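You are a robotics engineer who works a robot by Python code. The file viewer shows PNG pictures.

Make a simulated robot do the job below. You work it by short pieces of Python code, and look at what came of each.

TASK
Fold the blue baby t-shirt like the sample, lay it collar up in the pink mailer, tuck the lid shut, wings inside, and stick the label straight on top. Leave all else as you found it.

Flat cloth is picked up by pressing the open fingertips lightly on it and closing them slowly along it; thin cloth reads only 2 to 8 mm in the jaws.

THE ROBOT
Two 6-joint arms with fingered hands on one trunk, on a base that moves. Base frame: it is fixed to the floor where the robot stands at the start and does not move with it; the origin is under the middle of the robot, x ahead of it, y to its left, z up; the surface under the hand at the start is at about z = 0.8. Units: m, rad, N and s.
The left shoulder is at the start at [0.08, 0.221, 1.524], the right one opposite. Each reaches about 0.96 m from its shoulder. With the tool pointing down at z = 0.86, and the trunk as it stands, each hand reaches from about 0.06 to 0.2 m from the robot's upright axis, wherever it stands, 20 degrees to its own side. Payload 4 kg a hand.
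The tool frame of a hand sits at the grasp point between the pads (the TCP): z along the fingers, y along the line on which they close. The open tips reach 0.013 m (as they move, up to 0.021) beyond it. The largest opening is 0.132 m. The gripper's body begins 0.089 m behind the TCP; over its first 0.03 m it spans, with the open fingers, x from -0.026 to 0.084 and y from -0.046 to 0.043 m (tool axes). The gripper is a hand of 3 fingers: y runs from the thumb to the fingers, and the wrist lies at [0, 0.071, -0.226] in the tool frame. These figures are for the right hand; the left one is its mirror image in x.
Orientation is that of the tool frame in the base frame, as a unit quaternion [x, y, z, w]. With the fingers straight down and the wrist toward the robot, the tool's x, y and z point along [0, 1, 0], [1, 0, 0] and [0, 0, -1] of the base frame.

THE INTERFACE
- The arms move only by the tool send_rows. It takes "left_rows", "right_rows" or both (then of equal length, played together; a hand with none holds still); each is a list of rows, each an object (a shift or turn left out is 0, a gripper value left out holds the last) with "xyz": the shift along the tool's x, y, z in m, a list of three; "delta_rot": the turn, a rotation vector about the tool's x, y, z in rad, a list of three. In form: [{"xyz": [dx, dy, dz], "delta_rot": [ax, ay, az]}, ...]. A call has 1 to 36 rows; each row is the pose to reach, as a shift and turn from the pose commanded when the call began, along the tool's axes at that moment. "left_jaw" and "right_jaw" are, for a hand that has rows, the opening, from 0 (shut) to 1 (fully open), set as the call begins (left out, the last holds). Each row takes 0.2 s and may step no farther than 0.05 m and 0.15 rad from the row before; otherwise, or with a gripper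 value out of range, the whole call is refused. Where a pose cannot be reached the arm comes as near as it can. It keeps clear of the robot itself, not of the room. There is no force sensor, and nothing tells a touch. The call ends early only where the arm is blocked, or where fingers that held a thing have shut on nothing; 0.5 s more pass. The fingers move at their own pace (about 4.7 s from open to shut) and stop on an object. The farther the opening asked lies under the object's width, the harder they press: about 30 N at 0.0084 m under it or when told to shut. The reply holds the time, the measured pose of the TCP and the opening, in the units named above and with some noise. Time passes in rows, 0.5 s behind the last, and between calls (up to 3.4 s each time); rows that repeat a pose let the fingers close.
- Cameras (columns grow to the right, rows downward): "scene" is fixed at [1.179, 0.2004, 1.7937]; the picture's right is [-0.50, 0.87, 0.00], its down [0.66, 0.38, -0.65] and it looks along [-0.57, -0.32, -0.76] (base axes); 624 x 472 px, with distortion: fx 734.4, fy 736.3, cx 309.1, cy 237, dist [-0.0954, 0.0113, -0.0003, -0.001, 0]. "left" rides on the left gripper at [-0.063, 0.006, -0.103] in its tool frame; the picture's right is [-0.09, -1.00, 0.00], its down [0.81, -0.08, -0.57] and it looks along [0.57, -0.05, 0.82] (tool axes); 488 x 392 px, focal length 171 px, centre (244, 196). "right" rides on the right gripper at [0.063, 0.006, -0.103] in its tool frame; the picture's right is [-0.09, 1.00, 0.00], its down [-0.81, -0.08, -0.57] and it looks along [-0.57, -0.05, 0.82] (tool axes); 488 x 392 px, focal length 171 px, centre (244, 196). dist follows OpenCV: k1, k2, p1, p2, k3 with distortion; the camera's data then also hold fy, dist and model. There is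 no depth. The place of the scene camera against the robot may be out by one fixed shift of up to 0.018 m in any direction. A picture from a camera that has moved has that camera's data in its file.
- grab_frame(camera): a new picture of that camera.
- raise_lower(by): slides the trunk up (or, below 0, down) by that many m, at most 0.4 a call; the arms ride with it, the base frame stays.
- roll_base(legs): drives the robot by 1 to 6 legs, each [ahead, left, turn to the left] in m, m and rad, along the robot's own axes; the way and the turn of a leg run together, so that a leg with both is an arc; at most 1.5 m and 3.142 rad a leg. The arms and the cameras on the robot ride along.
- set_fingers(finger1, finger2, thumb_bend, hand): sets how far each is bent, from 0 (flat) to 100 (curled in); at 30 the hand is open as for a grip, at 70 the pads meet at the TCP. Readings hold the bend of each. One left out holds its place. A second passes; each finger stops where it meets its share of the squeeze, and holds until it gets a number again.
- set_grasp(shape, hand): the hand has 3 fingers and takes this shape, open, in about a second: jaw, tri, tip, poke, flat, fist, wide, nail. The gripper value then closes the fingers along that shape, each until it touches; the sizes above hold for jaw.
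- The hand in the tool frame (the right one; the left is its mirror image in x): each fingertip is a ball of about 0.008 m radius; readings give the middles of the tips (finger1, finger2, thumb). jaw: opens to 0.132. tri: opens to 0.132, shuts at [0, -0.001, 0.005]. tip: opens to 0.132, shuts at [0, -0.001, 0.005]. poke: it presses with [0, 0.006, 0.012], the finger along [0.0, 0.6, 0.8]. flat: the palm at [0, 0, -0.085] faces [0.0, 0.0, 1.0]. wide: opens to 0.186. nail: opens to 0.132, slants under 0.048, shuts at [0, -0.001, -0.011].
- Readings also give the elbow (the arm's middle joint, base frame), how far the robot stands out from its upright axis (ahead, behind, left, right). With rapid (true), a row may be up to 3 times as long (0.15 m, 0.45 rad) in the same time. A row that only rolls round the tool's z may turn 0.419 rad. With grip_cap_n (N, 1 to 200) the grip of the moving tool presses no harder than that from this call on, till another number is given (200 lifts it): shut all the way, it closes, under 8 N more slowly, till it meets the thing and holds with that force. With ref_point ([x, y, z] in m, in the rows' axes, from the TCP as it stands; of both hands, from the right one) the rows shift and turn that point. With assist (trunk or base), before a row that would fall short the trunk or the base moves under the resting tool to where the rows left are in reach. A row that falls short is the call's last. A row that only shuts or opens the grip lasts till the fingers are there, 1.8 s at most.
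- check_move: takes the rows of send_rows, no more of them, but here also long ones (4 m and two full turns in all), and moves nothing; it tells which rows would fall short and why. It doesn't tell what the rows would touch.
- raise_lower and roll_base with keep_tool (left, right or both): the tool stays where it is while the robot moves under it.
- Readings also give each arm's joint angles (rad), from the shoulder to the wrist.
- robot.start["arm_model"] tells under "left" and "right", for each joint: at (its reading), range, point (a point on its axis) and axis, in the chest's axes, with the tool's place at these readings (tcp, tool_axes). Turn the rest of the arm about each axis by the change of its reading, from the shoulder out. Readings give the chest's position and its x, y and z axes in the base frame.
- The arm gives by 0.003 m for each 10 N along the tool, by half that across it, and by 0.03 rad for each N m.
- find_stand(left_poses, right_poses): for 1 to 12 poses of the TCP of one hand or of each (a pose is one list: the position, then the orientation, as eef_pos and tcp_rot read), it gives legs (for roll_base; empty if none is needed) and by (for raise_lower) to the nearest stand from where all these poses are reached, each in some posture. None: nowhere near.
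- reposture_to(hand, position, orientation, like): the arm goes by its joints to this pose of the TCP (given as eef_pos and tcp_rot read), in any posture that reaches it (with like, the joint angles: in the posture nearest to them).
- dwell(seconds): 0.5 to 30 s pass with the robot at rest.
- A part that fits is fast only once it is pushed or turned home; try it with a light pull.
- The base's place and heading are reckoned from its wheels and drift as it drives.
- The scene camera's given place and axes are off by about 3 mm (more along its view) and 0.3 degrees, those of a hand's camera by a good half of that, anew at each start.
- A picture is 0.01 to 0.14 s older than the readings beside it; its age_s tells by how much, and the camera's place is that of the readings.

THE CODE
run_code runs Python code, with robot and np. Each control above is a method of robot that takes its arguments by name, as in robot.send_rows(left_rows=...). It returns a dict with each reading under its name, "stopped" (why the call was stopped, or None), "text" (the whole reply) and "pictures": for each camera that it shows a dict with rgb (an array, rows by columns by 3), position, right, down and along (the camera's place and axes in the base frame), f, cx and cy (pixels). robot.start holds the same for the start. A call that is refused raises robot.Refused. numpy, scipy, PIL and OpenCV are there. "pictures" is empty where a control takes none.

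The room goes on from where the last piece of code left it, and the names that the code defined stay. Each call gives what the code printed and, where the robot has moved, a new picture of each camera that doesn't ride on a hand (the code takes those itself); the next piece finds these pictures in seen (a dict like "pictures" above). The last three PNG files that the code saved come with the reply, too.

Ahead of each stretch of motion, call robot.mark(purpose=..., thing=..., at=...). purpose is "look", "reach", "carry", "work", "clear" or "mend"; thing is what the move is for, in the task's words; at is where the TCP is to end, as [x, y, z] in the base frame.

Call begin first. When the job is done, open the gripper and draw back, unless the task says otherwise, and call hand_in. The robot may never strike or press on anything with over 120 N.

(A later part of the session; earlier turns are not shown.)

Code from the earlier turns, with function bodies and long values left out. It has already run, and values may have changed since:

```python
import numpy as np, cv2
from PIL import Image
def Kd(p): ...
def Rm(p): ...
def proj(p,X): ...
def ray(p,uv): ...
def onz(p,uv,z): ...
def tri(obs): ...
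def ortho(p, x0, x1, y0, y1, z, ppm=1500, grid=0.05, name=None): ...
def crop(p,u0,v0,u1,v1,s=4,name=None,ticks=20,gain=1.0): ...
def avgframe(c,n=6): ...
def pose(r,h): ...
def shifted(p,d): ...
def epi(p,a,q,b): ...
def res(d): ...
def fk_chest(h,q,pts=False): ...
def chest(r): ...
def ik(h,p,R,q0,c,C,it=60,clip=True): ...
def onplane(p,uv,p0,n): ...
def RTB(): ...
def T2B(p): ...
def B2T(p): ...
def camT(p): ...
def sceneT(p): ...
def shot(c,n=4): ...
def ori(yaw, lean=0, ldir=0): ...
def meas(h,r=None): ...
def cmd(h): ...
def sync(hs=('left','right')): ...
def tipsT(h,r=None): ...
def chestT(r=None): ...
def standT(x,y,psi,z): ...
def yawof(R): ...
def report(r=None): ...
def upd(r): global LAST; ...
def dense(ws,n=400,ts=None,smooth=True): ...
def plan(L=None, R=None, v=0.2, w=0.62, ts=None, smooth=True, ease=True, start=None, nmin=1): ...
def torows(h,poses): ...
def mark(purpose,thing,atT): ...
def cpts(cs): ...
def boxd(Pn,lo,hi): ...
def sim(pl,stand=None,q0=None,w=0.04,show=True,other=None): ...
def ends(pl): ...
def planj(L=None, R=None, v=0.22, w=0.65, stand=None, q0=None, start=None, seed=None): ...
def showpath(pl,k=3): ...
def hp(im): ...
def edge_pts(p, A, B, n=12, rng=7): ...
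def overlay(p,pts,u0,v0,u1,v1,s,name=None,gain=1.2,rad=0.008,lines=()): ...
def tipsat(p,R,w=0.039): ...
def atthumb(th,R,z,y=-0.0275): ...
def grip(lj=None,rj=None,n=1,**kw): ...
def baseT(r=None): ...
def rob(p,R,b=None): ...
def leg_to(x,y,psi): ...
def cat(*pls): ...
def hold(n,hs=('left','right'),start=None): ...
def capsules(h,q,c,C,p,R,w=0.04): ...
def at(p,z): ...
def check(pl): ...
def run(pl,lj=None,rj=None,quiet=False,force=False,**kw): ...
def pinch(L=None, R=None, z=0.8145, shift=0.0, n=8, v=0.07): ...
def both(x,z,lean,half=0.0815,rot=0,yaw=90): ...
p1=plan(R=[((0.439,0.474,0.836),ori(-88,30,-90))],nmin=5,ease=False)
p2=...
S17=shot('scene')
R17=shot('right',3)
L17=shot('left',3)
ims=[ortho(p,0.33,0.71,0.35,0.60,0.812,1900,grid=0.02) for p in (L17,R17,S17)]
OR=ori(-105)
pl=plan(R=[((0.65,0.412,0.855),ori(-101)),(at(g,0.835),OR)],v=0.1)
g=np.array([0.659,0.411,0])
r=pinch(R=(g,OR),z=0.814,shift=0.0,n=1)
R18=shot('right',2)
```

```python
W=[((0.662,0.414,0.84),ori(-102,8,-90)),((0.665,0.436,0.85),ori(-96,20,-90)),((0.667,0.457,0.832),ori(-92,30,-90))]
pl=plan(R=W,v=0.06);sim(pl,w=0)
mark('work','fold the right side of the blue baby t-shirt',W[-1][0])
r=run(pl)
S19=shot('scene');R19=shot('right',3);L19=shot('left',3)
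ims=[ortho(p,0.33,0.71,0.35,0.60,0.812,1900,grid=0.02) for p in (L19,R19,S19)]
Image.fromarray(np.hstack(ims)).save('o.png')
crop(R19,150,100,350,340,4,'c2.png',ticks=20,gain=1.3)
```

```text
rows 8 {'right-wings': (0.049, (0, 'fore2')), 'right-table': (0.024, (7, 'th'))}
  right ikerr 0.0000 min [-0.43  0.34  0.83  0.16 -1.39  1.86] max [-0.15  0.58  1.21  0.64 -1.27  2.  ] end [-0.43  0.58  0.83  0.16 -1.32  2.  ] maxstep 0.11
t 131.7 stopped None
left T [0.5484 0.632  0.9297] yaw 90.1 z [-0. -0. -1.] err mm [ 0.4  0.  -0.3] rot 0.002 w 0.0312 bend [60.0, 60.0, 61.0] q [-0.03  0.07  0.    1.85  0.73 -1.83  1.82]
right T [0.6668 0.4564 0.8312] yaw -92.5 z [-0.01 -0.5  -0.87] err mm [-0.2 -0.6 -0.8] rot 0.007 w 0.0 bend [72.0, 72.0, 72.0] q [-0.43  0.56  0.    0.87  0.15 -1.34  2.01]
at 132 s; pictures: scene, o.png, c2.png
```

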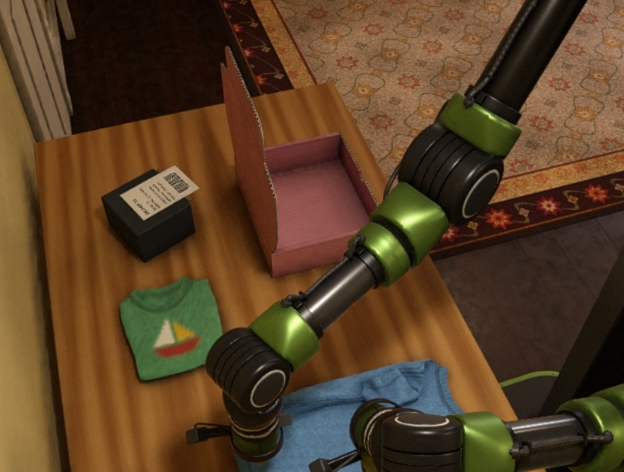

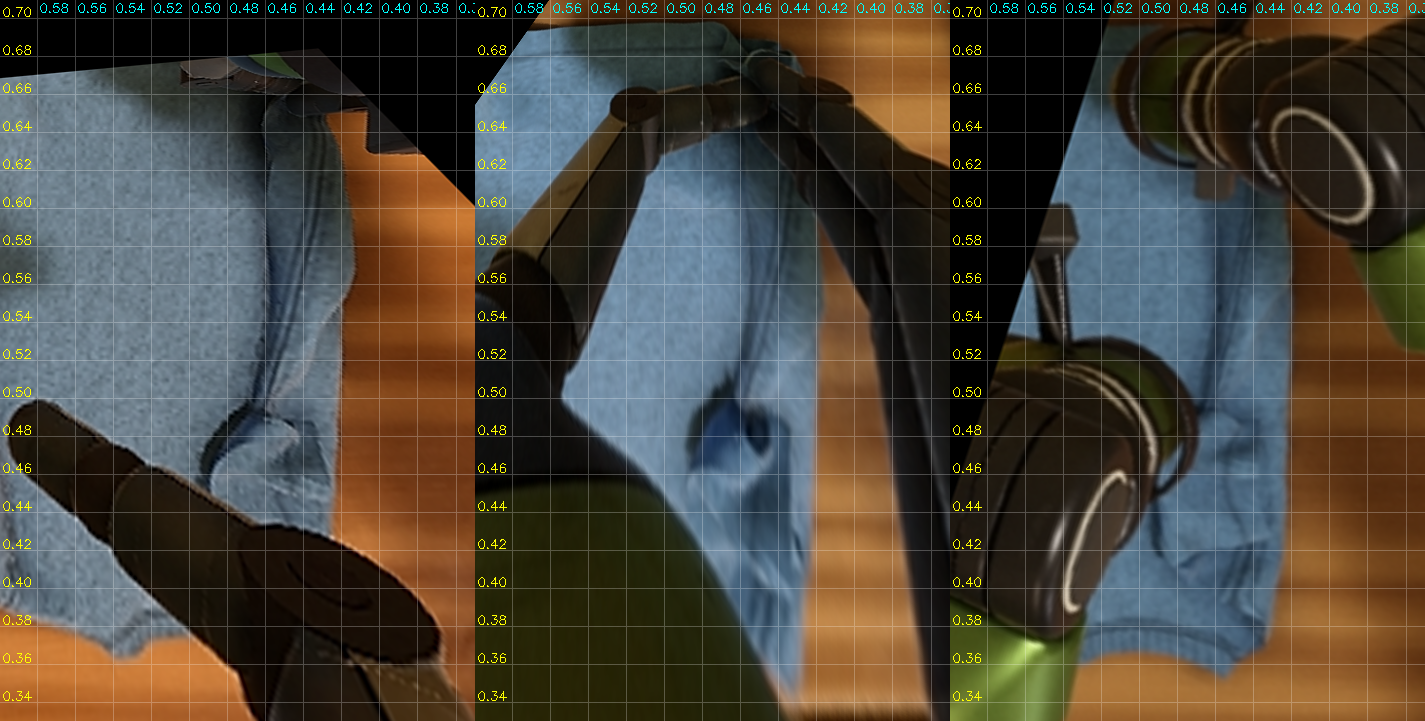

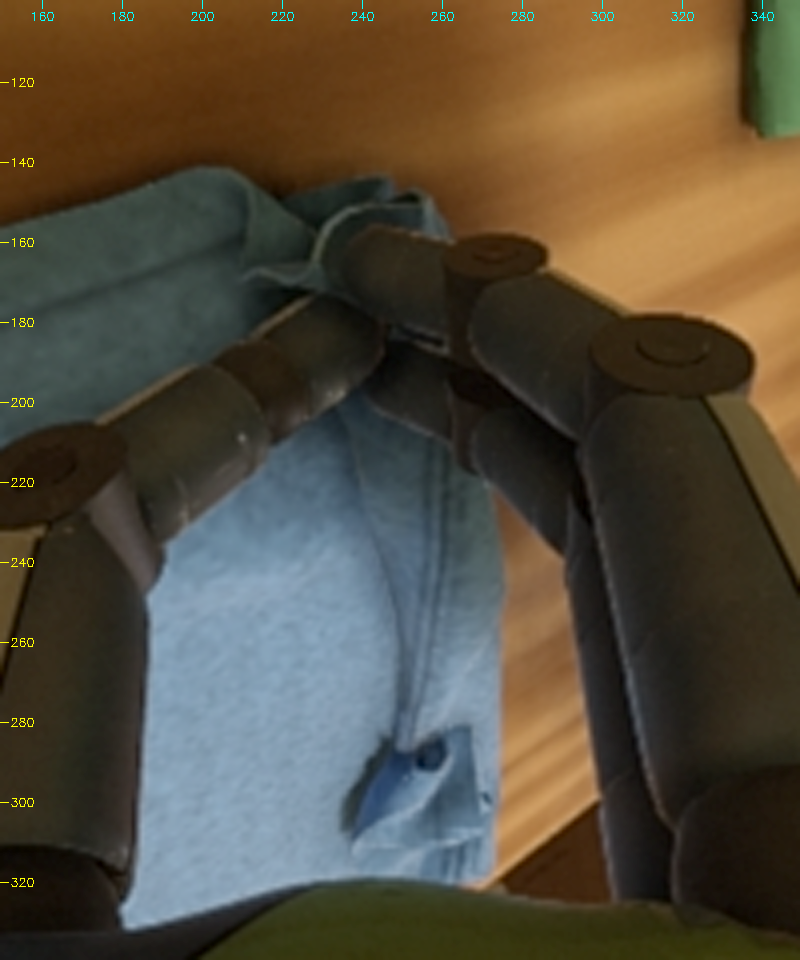

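```python
p0=plan(R=[((0.667,0.478,0.828),ori(-91,26,-90))],v=0.05)
mark('work','fold the right side of the blue baby t-shirt',(0.667,0.478,0.828))
r=run(p0,quiet=True)
p1=plan(R=[((0.667,0.494,0.825),ori(-90,16,-90))],nmin=5,ease=False)
p2=plan(R=[((0.665,0.505,0.86),ori(-90,10,-90)),((0.62,0.47,0.90),ori(-90,0,-90))],start=ends(p1),v=0.12)
pl=cat(p1,p2);sim(pl,w=0.02)
mark('clear','right hem corner of the blue baby t-shirt',(0.62,0.47,0.90))
r=run(pl,rj=0.16)
S19=shot('scene');R19=shot('right',3);L19=shot('left',3)
ims=[ortho(p,0.33,0.71,0.35,0.60,0.812,1900,grid=0.02) for p in (L19,R19,S19)]
Image.fromarray(np.hstack(ims)).save('o.png')
crop(R19,50,0,400,300,3,'c2.png',ticks=20,gain=1.2)
```

```text
rows 11 {'right-table': (0.021, (0, 'th'))}
  right ikerr 0.0000 min [-0.42  0.3   0.83  0.26 -1.55  1.88] max [-0.26  0.58  1.46  0.67 -1.28  1.96] end [-0.26  0.3   1.46  0.67 -1.55  1.9 ] maxstep 0.14
t 135.6 stopped None
left T [0.5483 0.6316 0.9298] yaw 90.1 z [-0. -0. -1.] err mm [ 0.3 -0.4 -0.2] rot 0.002 w 0.0312 bend [60.0, 60.0, 61.0] q [-0.03  0.07  0.    1.85  0.73 -1.83  1.82]
right T [0.6196 0.4697 0.8995] yaw -90.1 z [-0.  0. -1.] err mm [-0.4 -0.3 -0.5] rot 0.005 w 0.0213 bend [63.0, 63.0, 64.0] q [-0.26  0.29  0.    1.48  0.67 -1.55  1.91]
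at 136 s; pictures: scene, o.png, c2.png
```

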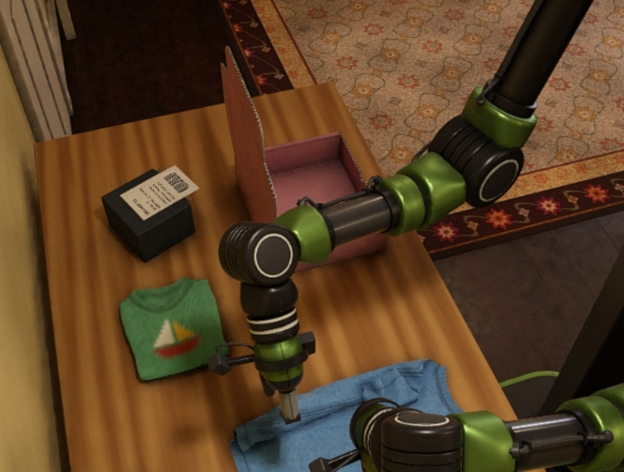

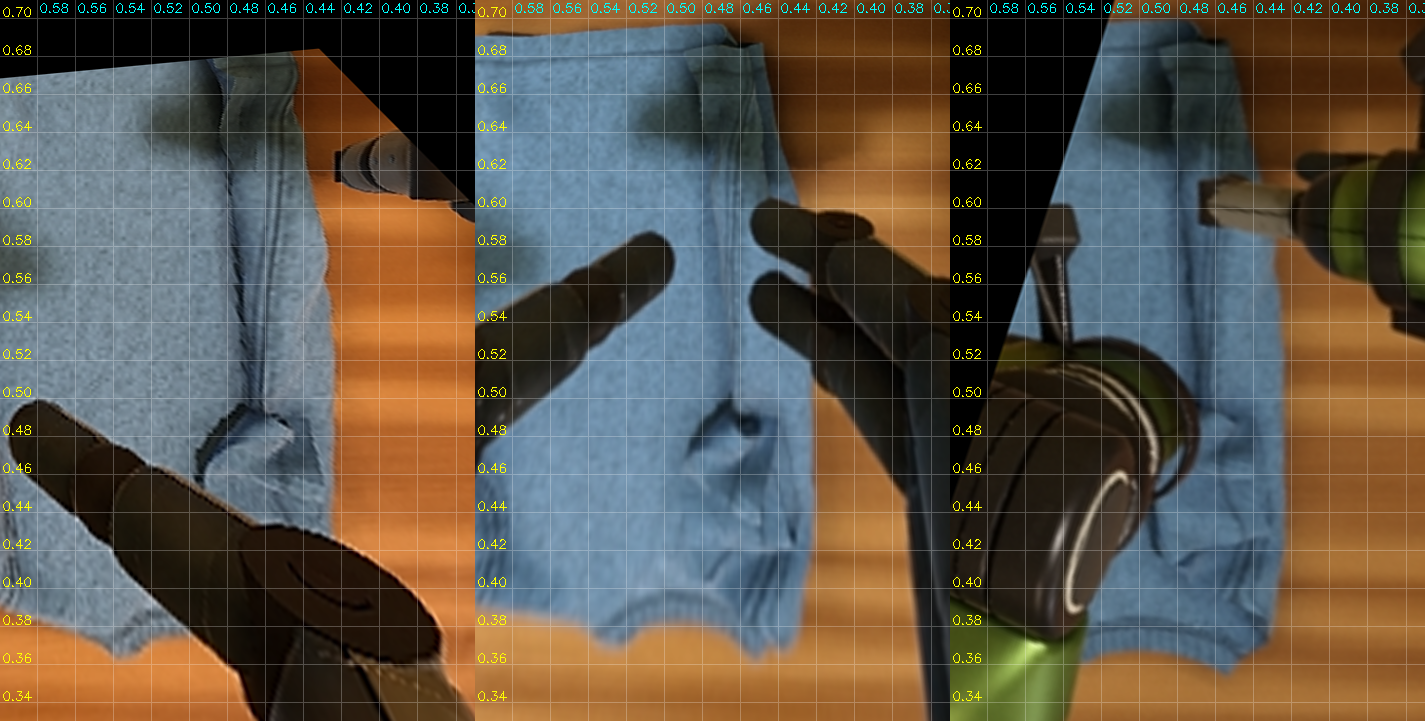

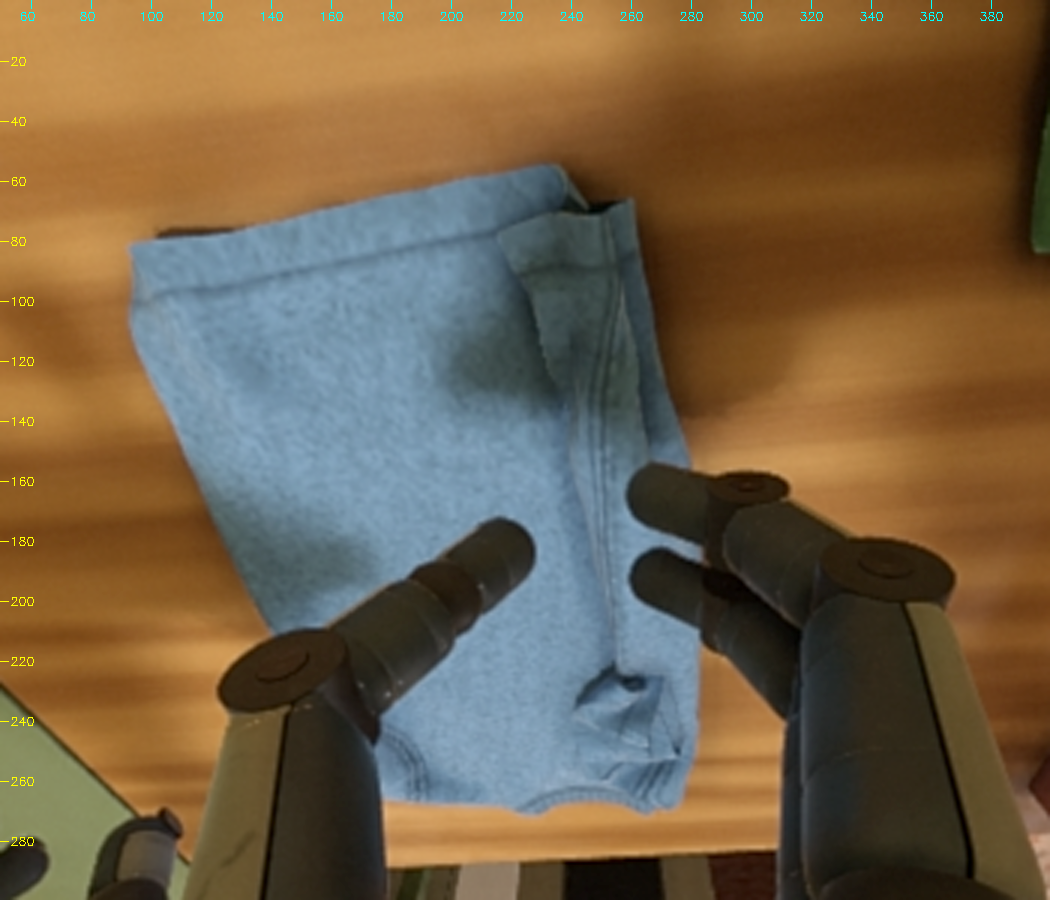

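```python
pl=plan(L=[((0.47,0.645,0.90),ori(90)),((0.445,0.648,0.868),ori(90))],R=[((0.49,0.45,0.895),ori(-90)),((0.452,0.445,0.872),ori(-90))],v=0.14);sim(pl)
mark('reach','sleeves of the blue baby t-shirt',(0.452,0.445,0.872))
r=run(pl,rj=0.2)
S20=shot('scene');R20=shot('right',3);L20=shot('left',3)
crop(R20,160,70,330,250,5,'c2.png',ticks=10,gain=1.3)
crop(L20,170,70,488,260,4,'c3.png',ticks=20,gain=1.2)
```

```text
rows 8 {'arms': (0.047, (4, 'th', 'th'))}
  left ikerr 0.0000 min [-0.02 -0.21  1.86  0.71 -1.83  1.67] max [ 0.02  0.07  1.99  0.73 -1.72  1.82] end [ 0.02 -0.21  1.96  0.71 -1.72  1.67] maxstep 0.05
  right ikerr 0.0000 min [-0.32 -0.16  1.51  0.66 -1.59  1.91] max [-0.26  0.27  1.92  0.67 -1.51  1.97] end [-0.32 -0.16  1.92  0.66 -1.51  1.95] maxstep 0.09
t 137.6 stopped None
left T [0.4456 0.6473 0.8674] yaw 90.1 z [-0. -0. -1.] err mm [ 0.6 -0.7 -0.6] rot 0.002 w 0.0312 bend [60.0, 60.0, 61.0] q [ 0.02 -0.22  0.    1.97  0.71 -1.72  1.67]
right T [0.4521 0.4452 0.872 ] yaw -90.1 z [-0.01 -0.   -1.  ] err mm [0.1 0.2 0. ] rot 0.006 w 0.025 bend [62.0, 62.0, 63.0] q [-0.33 -0.16  0.    1.93  0.65 -1.52  1.96]
at 138 s; pictures: scene, c2.png, c3.png
```

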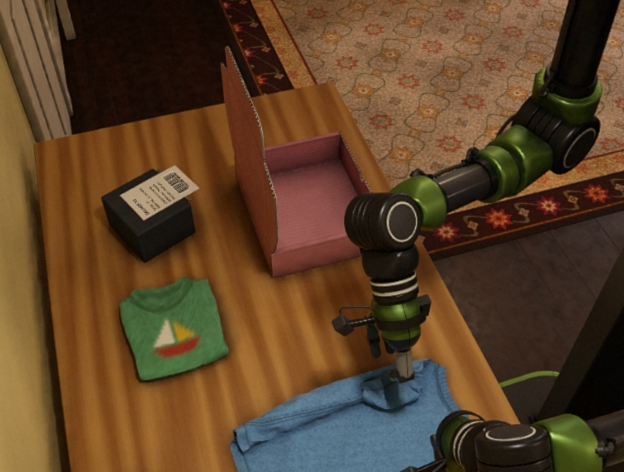

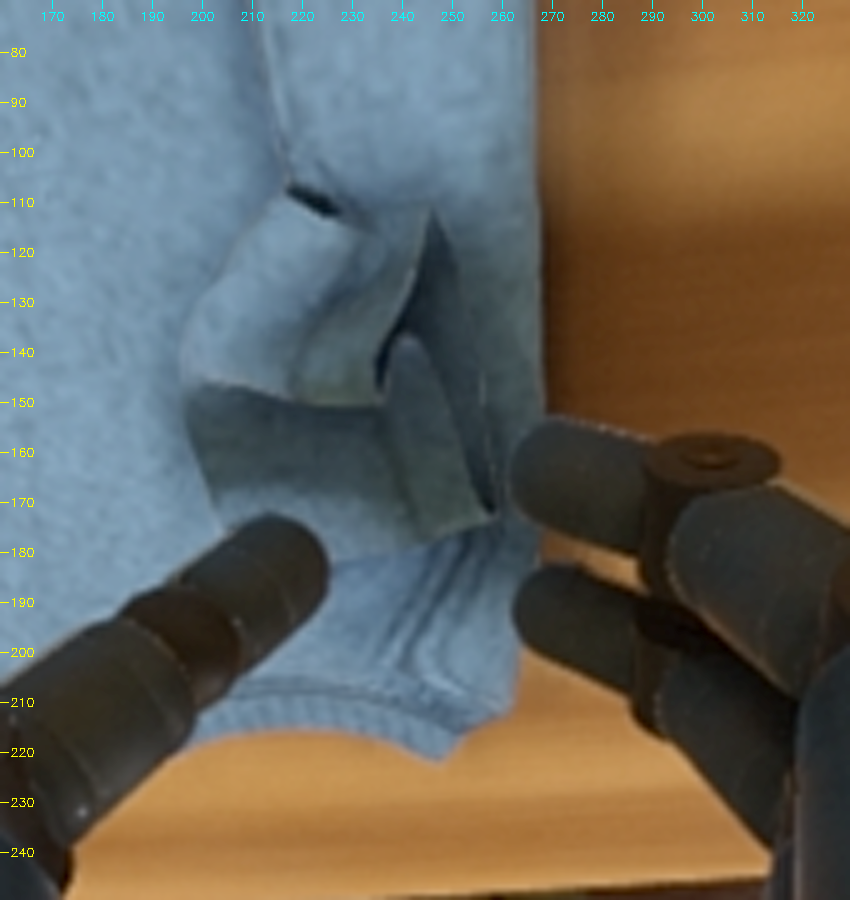

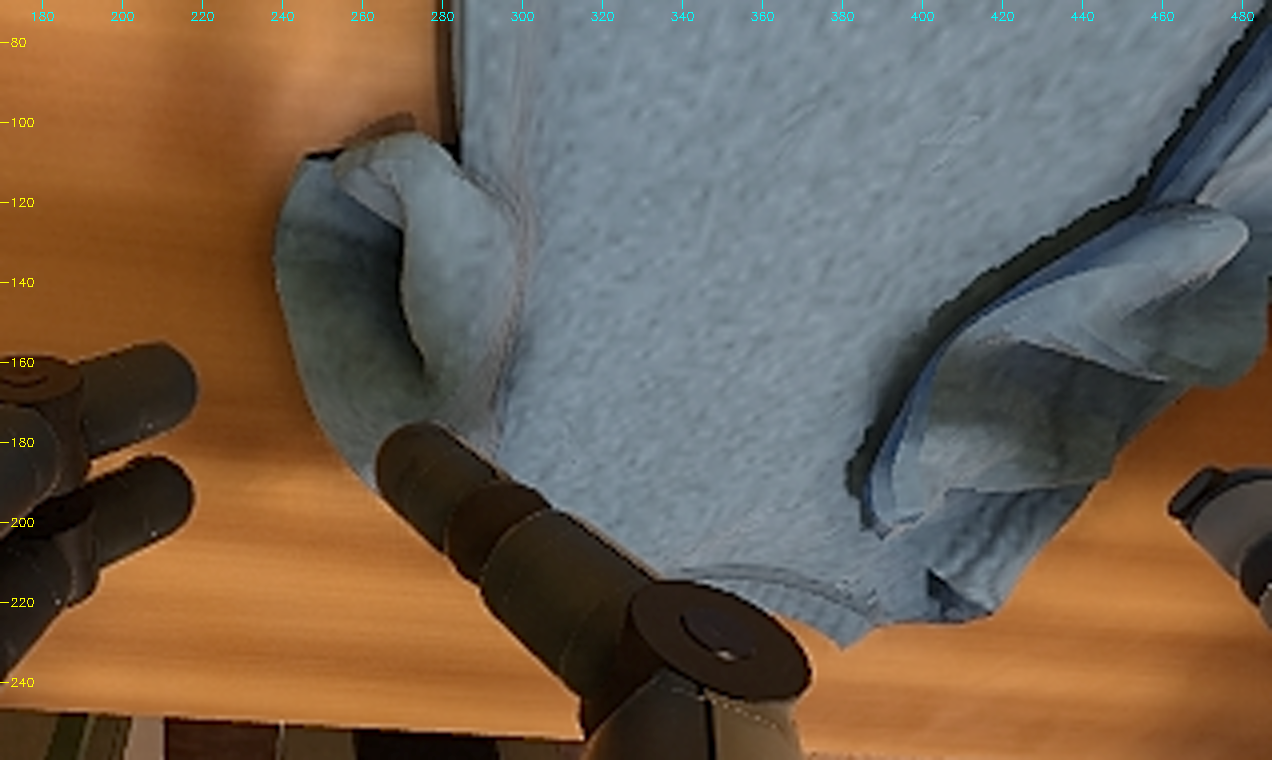

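```python
print('cuff top corner',tri([(R20,(258.5,173)),(L20,(447,189))]),tri([(R20,(258.5,173)),(R19,(275.5,251))]))
print('cuff under corner',tri([(R20,(246,111.5)),(R19,(269.5,226))]))
print('cuff mid fold',tri([(R20,(236,150)),(L20,(462,164.5))]),tri([(R20,(236,150)),(R19,(265,247))]))
print('nose',tri([(R20,(197,146)),(L20,(413,153))]))
print('armpit',tri([(R20,(217,107)),(L20,(455,119))]))
print('left slv: far corner',tri([(L20,(246,108)),(L19,(229,178))]),' bump',tri([(L20,(273,102)),(L19,(237,177))]),'crease end',tri([(L20,(276,163)),(L19,(246,211))]))
a=ortho(L20,0.34,0.53,0.41,0.68,0.812,2600,grid=0.02);b=ortho(R20,0.34,0.53,0.41,0.68,0.812,2600,grid=0.02)
Image.fromarray(np.hstack([a,b])).save('o.png')
crop(S20,350,350,460,440,9,'c1.png',ticks=10,gain=1.2)
```

```text
cuff top corner (array([0.43195098, 0.43198774, 0.81823319]), array([0.0001, 0.0001])) (array([0.43102281, 0.432539  , 0.81641994]), array([0.0006, 0.0006]))
cuff under corner (array([0.48891464, 0.44109397, 0.81285555]), array([0.0014, 0.0014]))
cuff mid fold (array([0.46164026, 0.45116787, 0.8267606 ]), array([0.0002, 0.0002])) (array([0.4629842 , 0.45136889, 0.83147559]), array([0.0006, 0.0006]))
nose (array([0.46412771, 0.4885752 , 0.81379525]), array([0.0001, 0.0001]))
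armpit (array([0.49449491, 0.46462   , 0.80660654]), array([0.0004, 0.0004]))
left slv: far corner (array([0.48695986, 0.64825751, 0.81098136]), array([0.0007, 0.0007]))  bump (array([0.49597163, 0.63297271, 0.82499781]), array([0.0033, 0.0033])) crease end (array([0.45412284, 0.62077935, 0.84297907]), array([0.0015, 0.0015]))
at 138 s; pictures: o.png, c1.png
```

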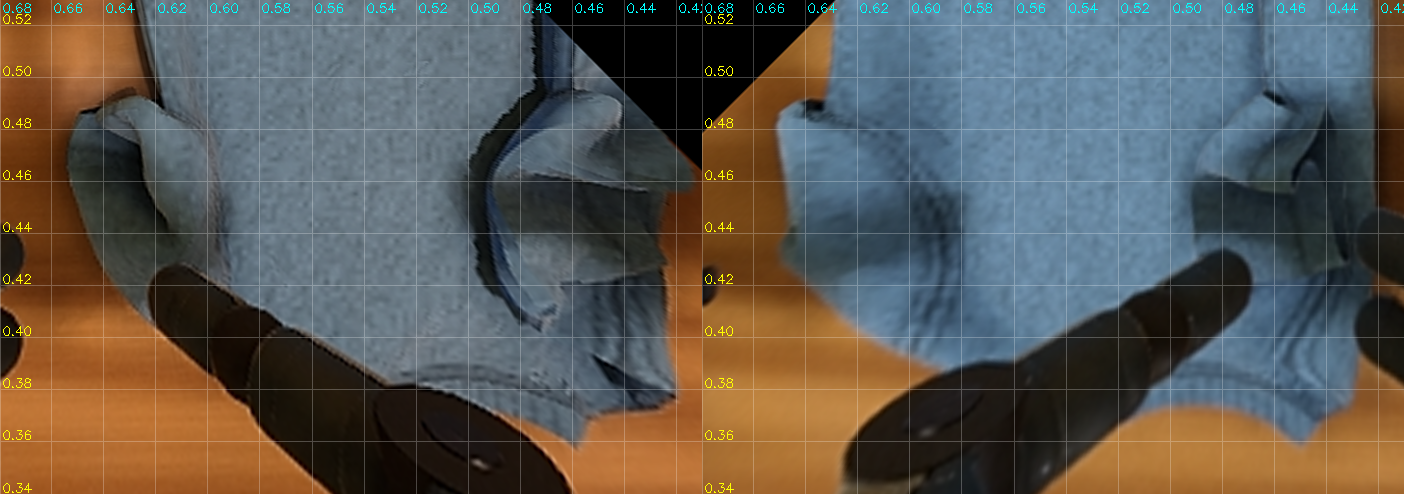

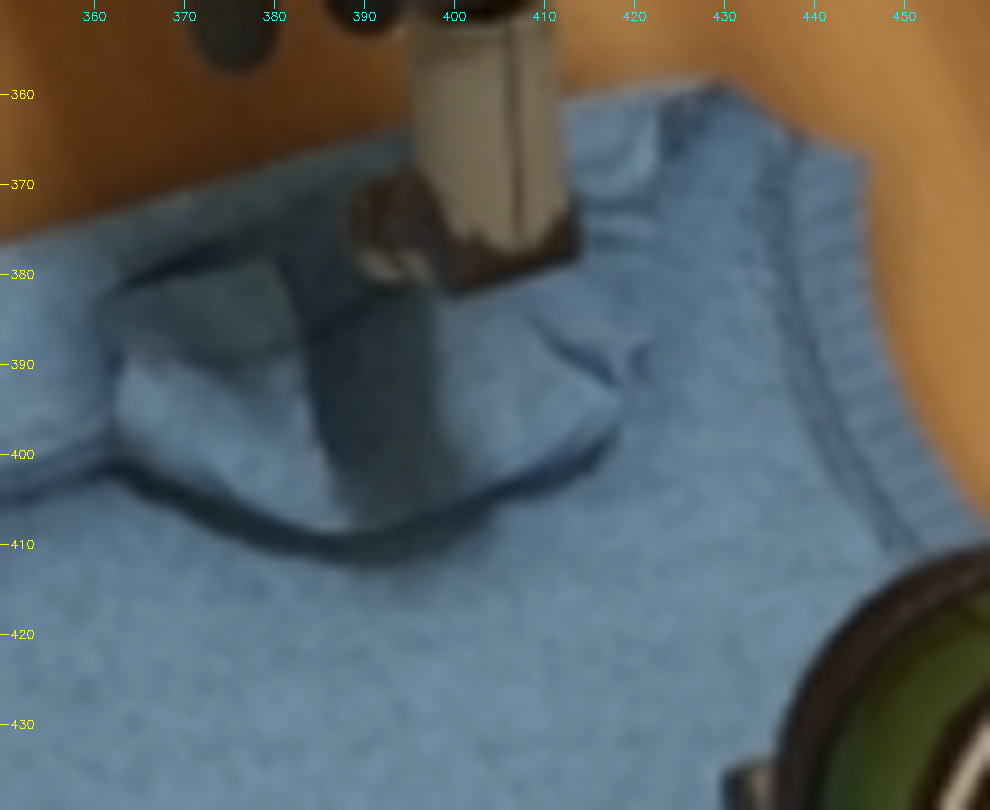

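```python
OR=ori(-90)
pl=plan(L=[((0.445,0.705,0.868),ori(90))],R=[((0.453,0.446,0.826),OR)],v=0.08);sim(pl)
mark('reach','right cuff of the blue baby t-shirt',(0.453,0.446,0.826))
r=run(pl,quiet=True)
Ra=shot('right',1)
pl={'right':[(np.array([0.453,0.446+0.008*min(1,(i+1)/4),0.826]),OR) for i in range(6)]}
r=run(pl,rj=0)
print(r['right_fingertips'])
R21=shot('right',2);L21=shot('left',2)
Image.fromarray(np.hstack([crop(Ra,170,90,320,240,4,gain=1.4),crop(R21,170,90,320,240,4,gain=1.4)])).save('c1.png')
crop(L21,300,90,488,260,5,'c3.png',ticks=20,gain=1.3)
```

```text
rows 5 {'right-table': (0.044, (4, 'th'))}
  left ikerr 0.0000 min [ 0.04 -0.21  1.94  0.71 -1.84  1.53] max [ 0.2  -0.19  1.96  0.71 -1.74  1.65] end [ 0.2  -0.19  1.94  0.71 -1.84  1.53] maxstep 0.05
  right ikerr 0.0000 min [-0.32 -0.15  1.78  0.66 -1.5   1.87] max [-0.32 -0.15  1.9   0.67 -1.41  1.94] end [-0.32 -0.15  1.78  0.67 -1.41  1.87] maxstep 0.03
t 140.9 stopped None
left T [0.445  0.7047 0.8672] yaw 90.1 z [-0. -0. -1.] err mm [ 0.  -0.3 -0.8] rot 0.002 w 0.0311 bend [60.0, 60.0, 61.0] q [ 0.21 -0.2   0.    1.95  0.71 -1.84  1.52]
right T [0.4525 0.4544 0.8256] yaw -90.1 z [-0.01 -0.   -1.  ] err mm [-0.5  0.4 -0.4] rot 0.006 w 0.0 bend [71.0, 71.0, 70.0] q [-0.36 -0.15  0.    1.78  0.66 -1.39  1.9 ]
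[[0.0113, 0.0042, 0.0057], [-0.0122, 0.0047, 0.0064], [0.0008, -0.0061, 0.005]]
at 141 s; pictures: scene, c1.png, c3.png
```

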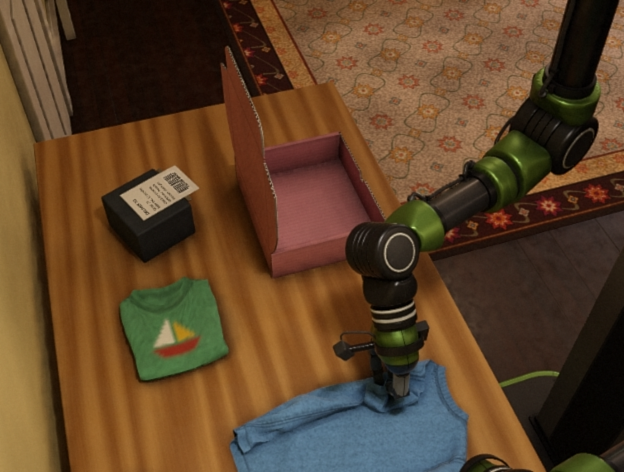

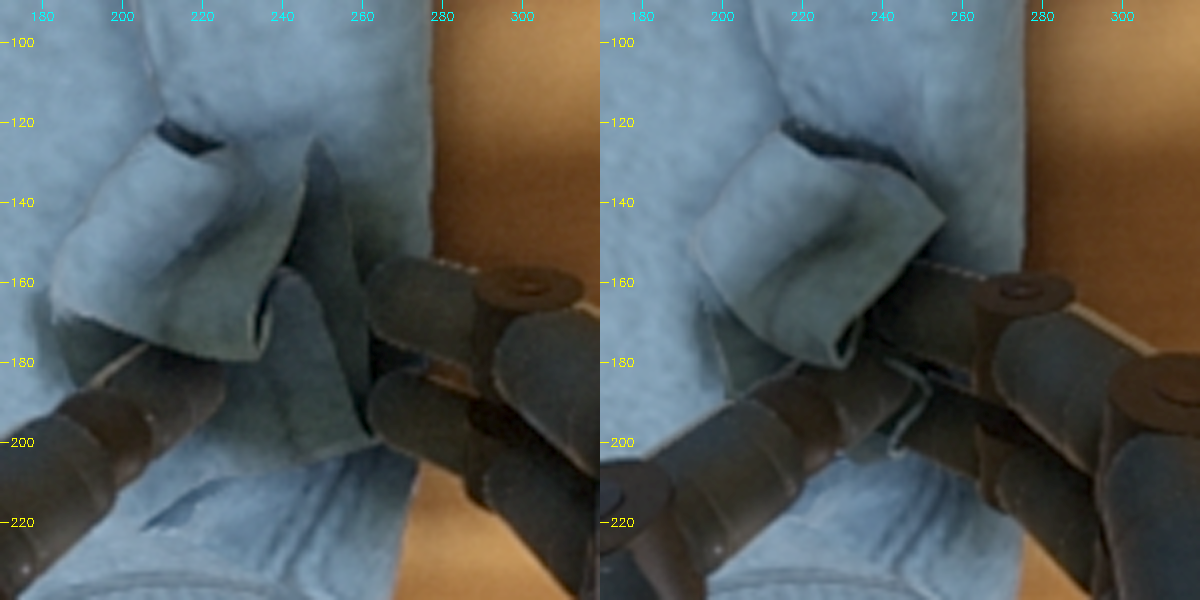

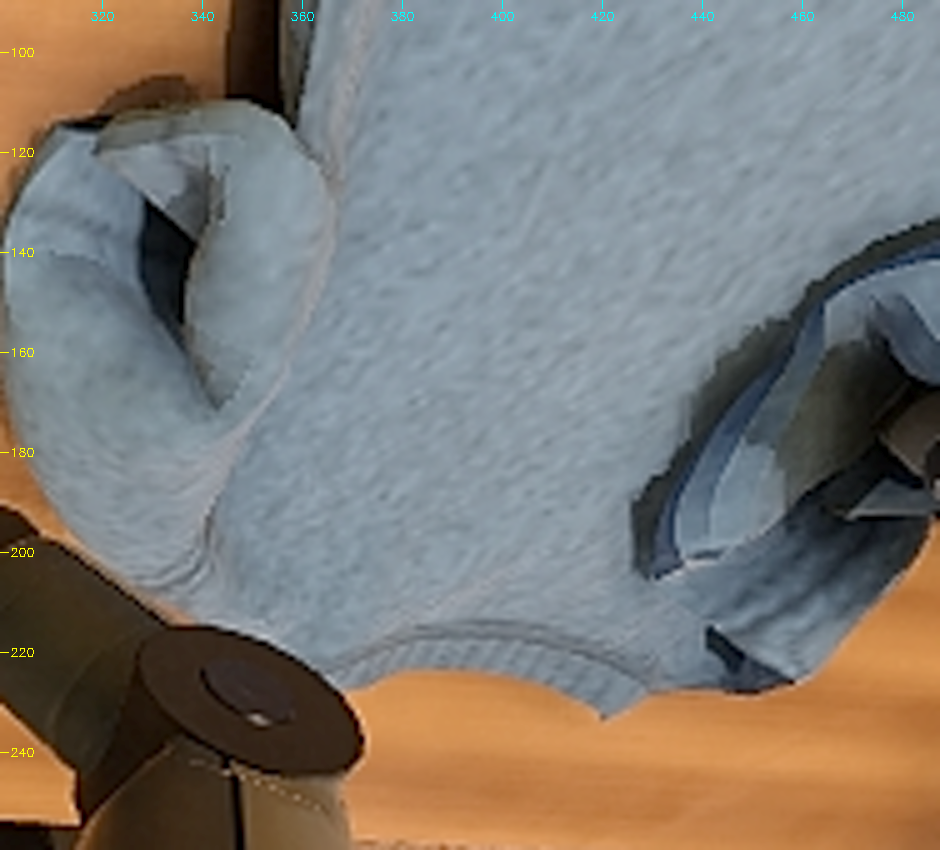

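```python
W=[((0.453,0.465,0.842),ori(-90,6,-90)),((0.454,0.493,0.85),ori(-90,16,-90)),((0.456,0.524,0.829),ori(-90,24,-90))]
pl=plan(R=W,v=0.07);sim(pl,w=0)
mark('work','lay the right sleeve of the blue baby t-shirt flat',W[-1][0])
r=run(pl,quiet=True)
p1=plan(R=[((0.456,0.538,0.828),ori(-90,18,-90))],nmin=5,ease=False)
p2=plan(R=[((0.456,0.545,0.865),ori(-90,12,-90)),((0.48,0.45,0.91),ori(-90)),((0.50,0.36,0.92),ori(-90))],start=ends(p1),v=0.16)
pl=cat(p1,p2);sim(pl,w=0.025)
mark('clear','right sleeve of the blue baby t-shirt',(0.50,0.36,0.92))
r=run(pl,rj=0.18)
S22=shot('scene');R22=shot('right',3);L22=shot('left',3)
crop(L22,260,40,488,260,4,'c3.png',ticks=20,gain=1.2)
crop(S22,215,340,480,472,4,'c1.png',gain=1.2)
```

```text
rows 8 {'right-table': (0.027, (7, 'th')), 'arms': (0.04, (7, 'th', 'neck'))}
  right ikerr 0.0000 min [-0.73 -0.14  1.55  0.21 -1.49  1.92] max [-0.37  0.1   1.8   0.62 -1.41  2.3 ] end [-0.73  0.1   1.55  0.21 -1.46  2.3 ] maxstep 0.09
rows 14 {'right-table': (0.023, (0, 'th')), 'arms': (0.024, (6, 'th', 'th'))}
  right ikerr 0.0000 min [-0.73 -0.07  1.55  0.23 -1.79  1.83] max [-0.05  0.09  1.96  0.72 -1.4   2.3 ] end [-0.05 -0.05  1.96  0.72 -1.79  1.83] maxstep 0.12
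t 147.0 stopped None
left T [0.445  0.7045 0.8672] yaw 90.1 z [-0. -0. -1.] err mm [ 0.  -0.5 -0.8] rot 0.002 w 0.0311 bend [60.0, 60.0, 61.0] q [ 0.21 -0.21  0.    1.96  0.71 -1.84  1.52]
right T [0.4993 0.3594 0.9197] yaw -90.1 z [-0. -0. -1.] err mm [-0.7 -0.6 -0.3] rot 0.003 w 0.0238 bend [63.0, 63.0, 63.0] q [-0.05 -0.06  0.    1.97  0.72 -1.79  1.83]
at 147 s; pictures: scene, c3.png, c1.png
```

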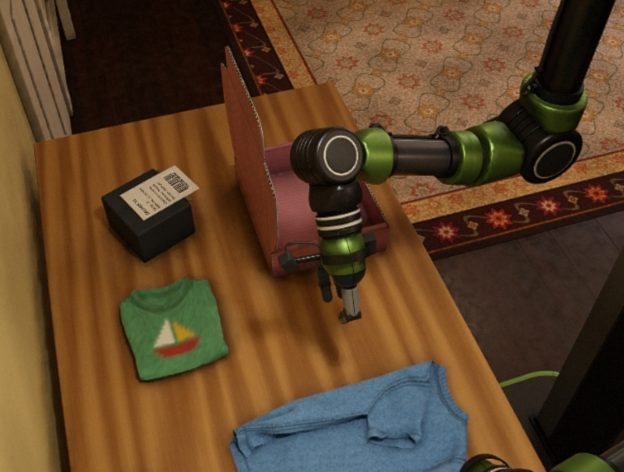

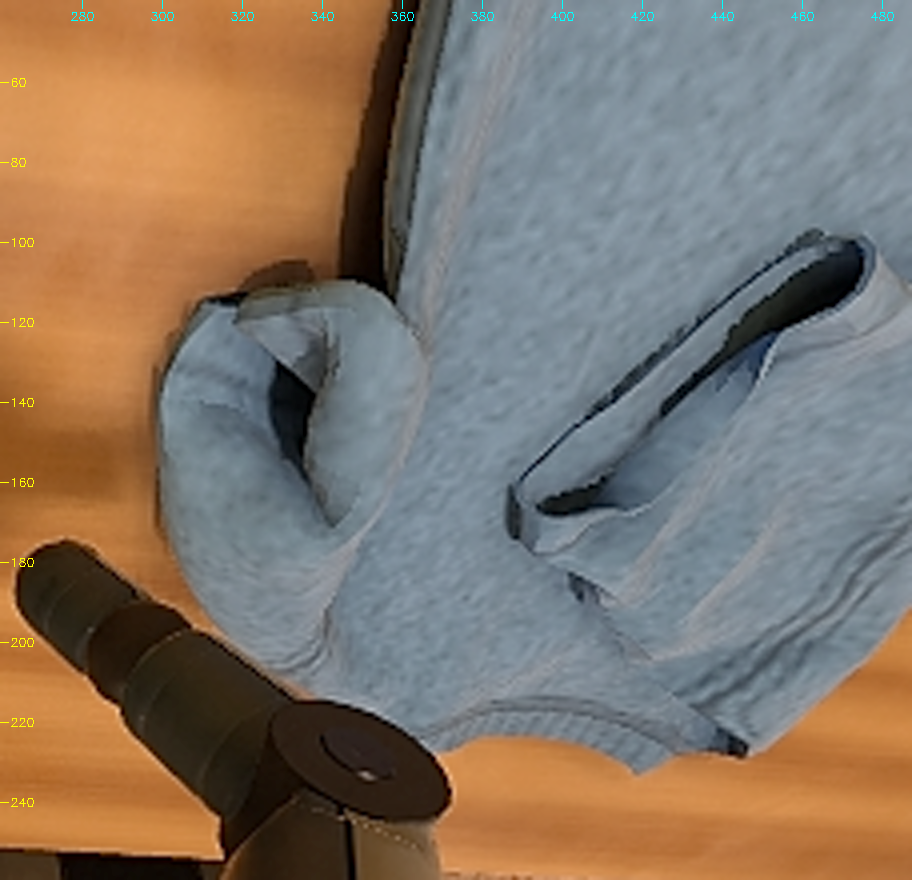

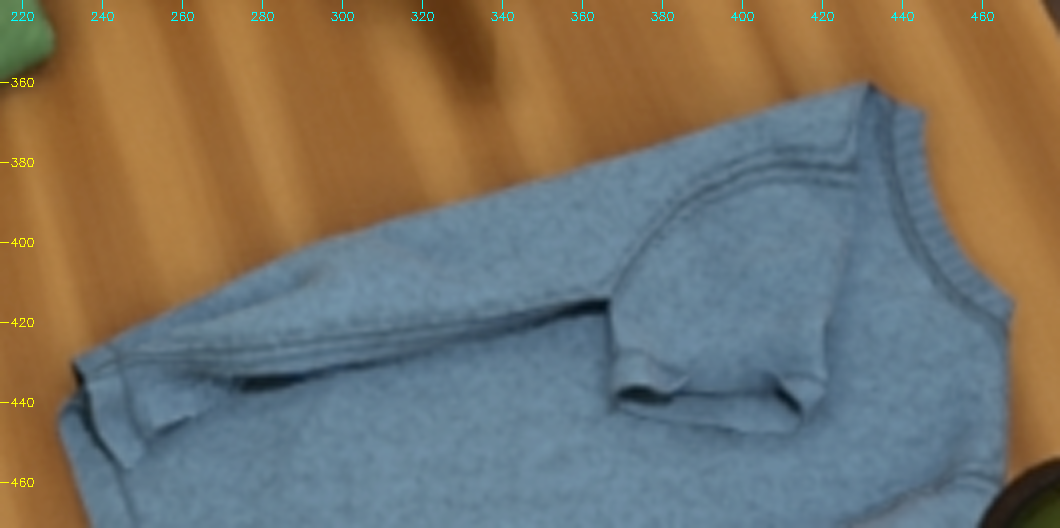

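```python
ims=[ortho(p,0.33,0.72,0.40,0.67,0.81,1750,grid=0.02) for p in (L22,R22,S22)]
Image.fromarray(np.hstack(ims)).save('o.png')
```

```text
at 147 s; pictures: o.png
```

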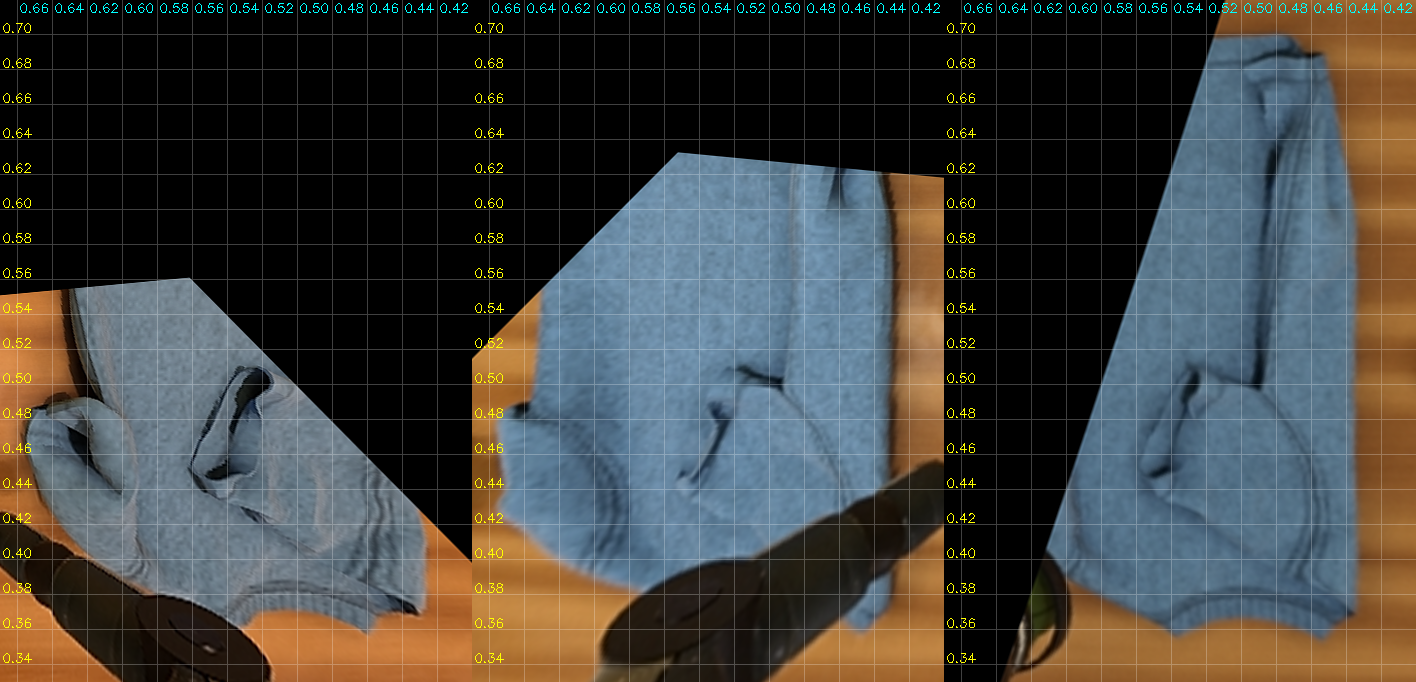

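```python
OL=ori(92)
g=np.array([0.448,0.657,0])
mark('reach','left sleeve of the blue baby t-shirt',at(g,0.816))
r=run(plan(L=[((0.447,0.665,0.862),OL),(at(g,0.845),OL)],v=0.1),quiet=True)
La=shot('left',1)
r=pinch(L=(g,OL),z=0.816,shift=0.010)
print(r['left_fingertips'])
L23=shot('left',2)
Image.fromarray(np.hstack([crop(La,180,80,340,240,4,gain=1.4),crop(L23,180,80,340,240,4,gain=1.4)])).save('c1.png')
```

```text
press mm {'left': np.float64(0.4)}
t 151.6 stopped None
left T [0.4487 0.6469 0.8159] yaw 92.2 z [-0.  0. -1.] err mm [ 0.3 -0.1 -0.1] rot 0.006 w 0.0 bend [74.0, 75.0, 73.0] q [ 0.02 -0.22  0.    1.82  0.7  -1.58  1.6 ]
right T [0.4995 0.3596 0.9197] yaw -90.1 z [-0. -0. -1.] err mm [-0.5 -0.4 -0.3] rot 0.003 w 0.0238 bend [63.0, 63.0, 63.0] q [-0.05 -0.06  0.    1.97  0.72 -1.79  1.84]
[[-0.0116, -0.0021, 0.0028], [0.0123, -0.0048, 0.0038], [0.0003, 0.0019, 0.0]]
at 152 s; pictures: scene, c1.png
```

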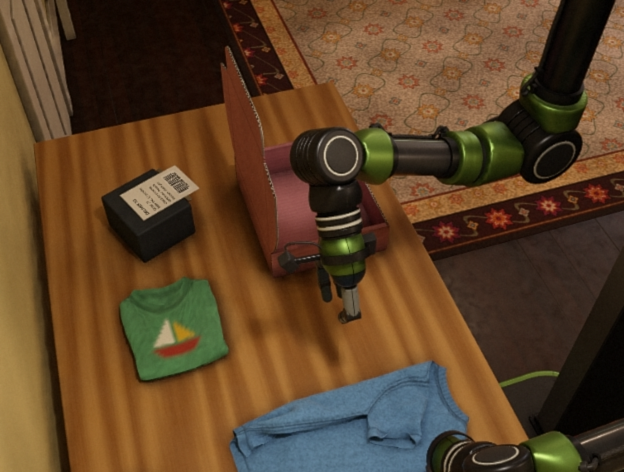

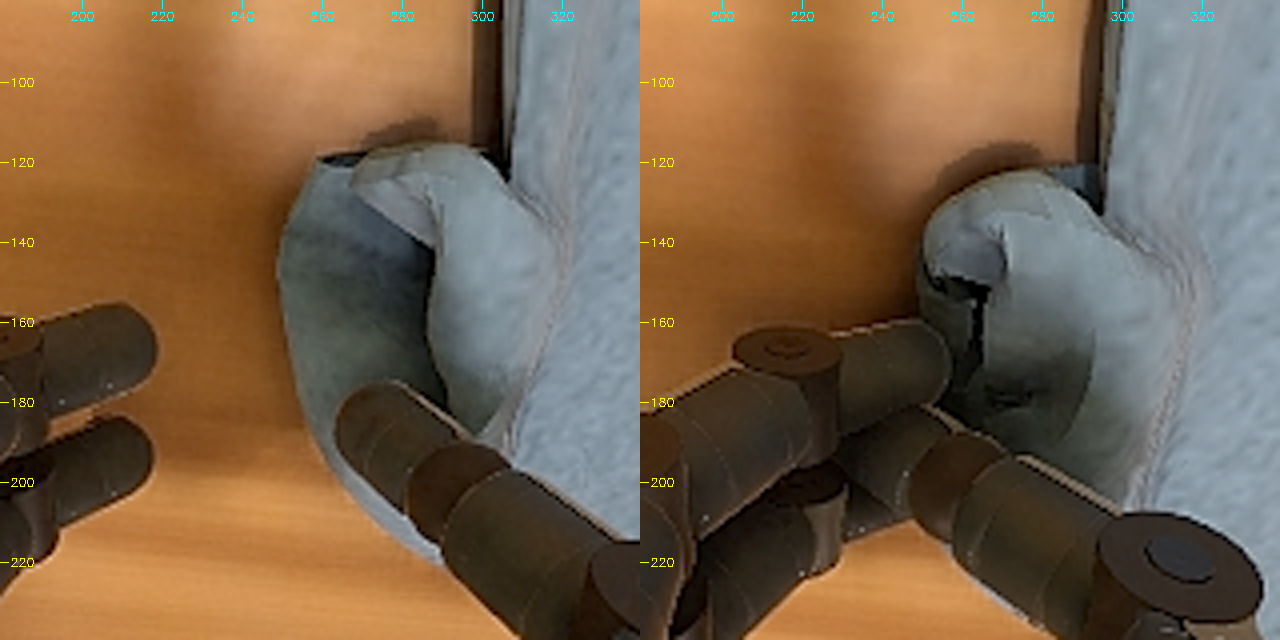

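```python
L23=shot('left',3);R23=shot('right',3)
crop(L23,190,90,350,260,6,'c1.png',gain=1.6,ticks=10)
crop(R23,40,130,200,260,6,'c2.png',gain=1.3,ticks=10)
print(onz(La,[(249,145),(255,175),(265,197),(290,220),(287,160),(318,140),(305,193)],0.818).round(3))
```

```text
[[0.469 0.655 0.818]
 [0.445 0.646 0.818]
 [0.423 0.634 0.818]
 [0.398 0.603 0.818]
 [0.461 0.623 0.818]
 [0.479 0.605 0.818]
 [0.432 0.599 0.818]]
at 152 s; pictures: c1.png, c2.png
```

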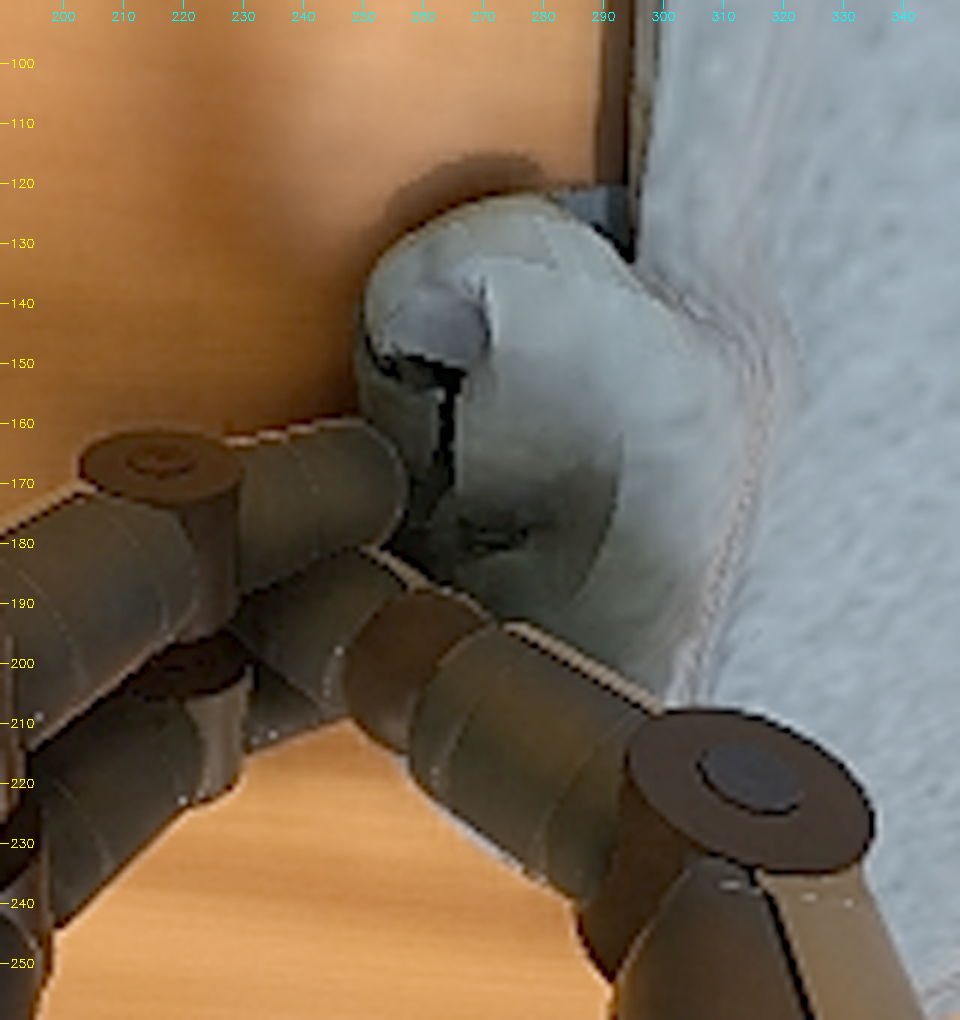

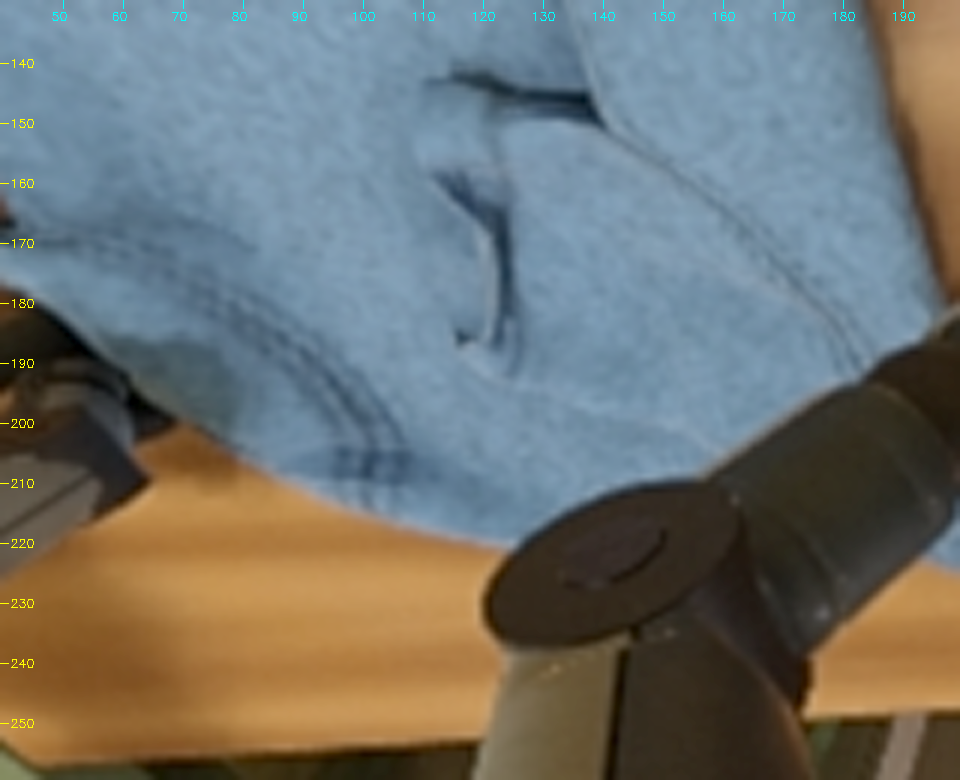

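```python
g=np.array([0.455,0.632,0])
mark('mend','left sleeve of the blue baby t-shirt',at(g,0.82))
pl=plan(L=[((0.449,0.65,0.85),OL),((0.453,0.638,0.856),OL),(at(g,0.85),OL)],v=0.04,nmin=7)
r=run(pl,lj=0.27,quiet=True)
La=shot('left',1)
overlay(La,tipsat(at(g,0.825),OL,0.036),170,80,340,240,6,'c1.png',gain=1.4)
```

```text
at 154 s; pictures: scene, c1.png
```

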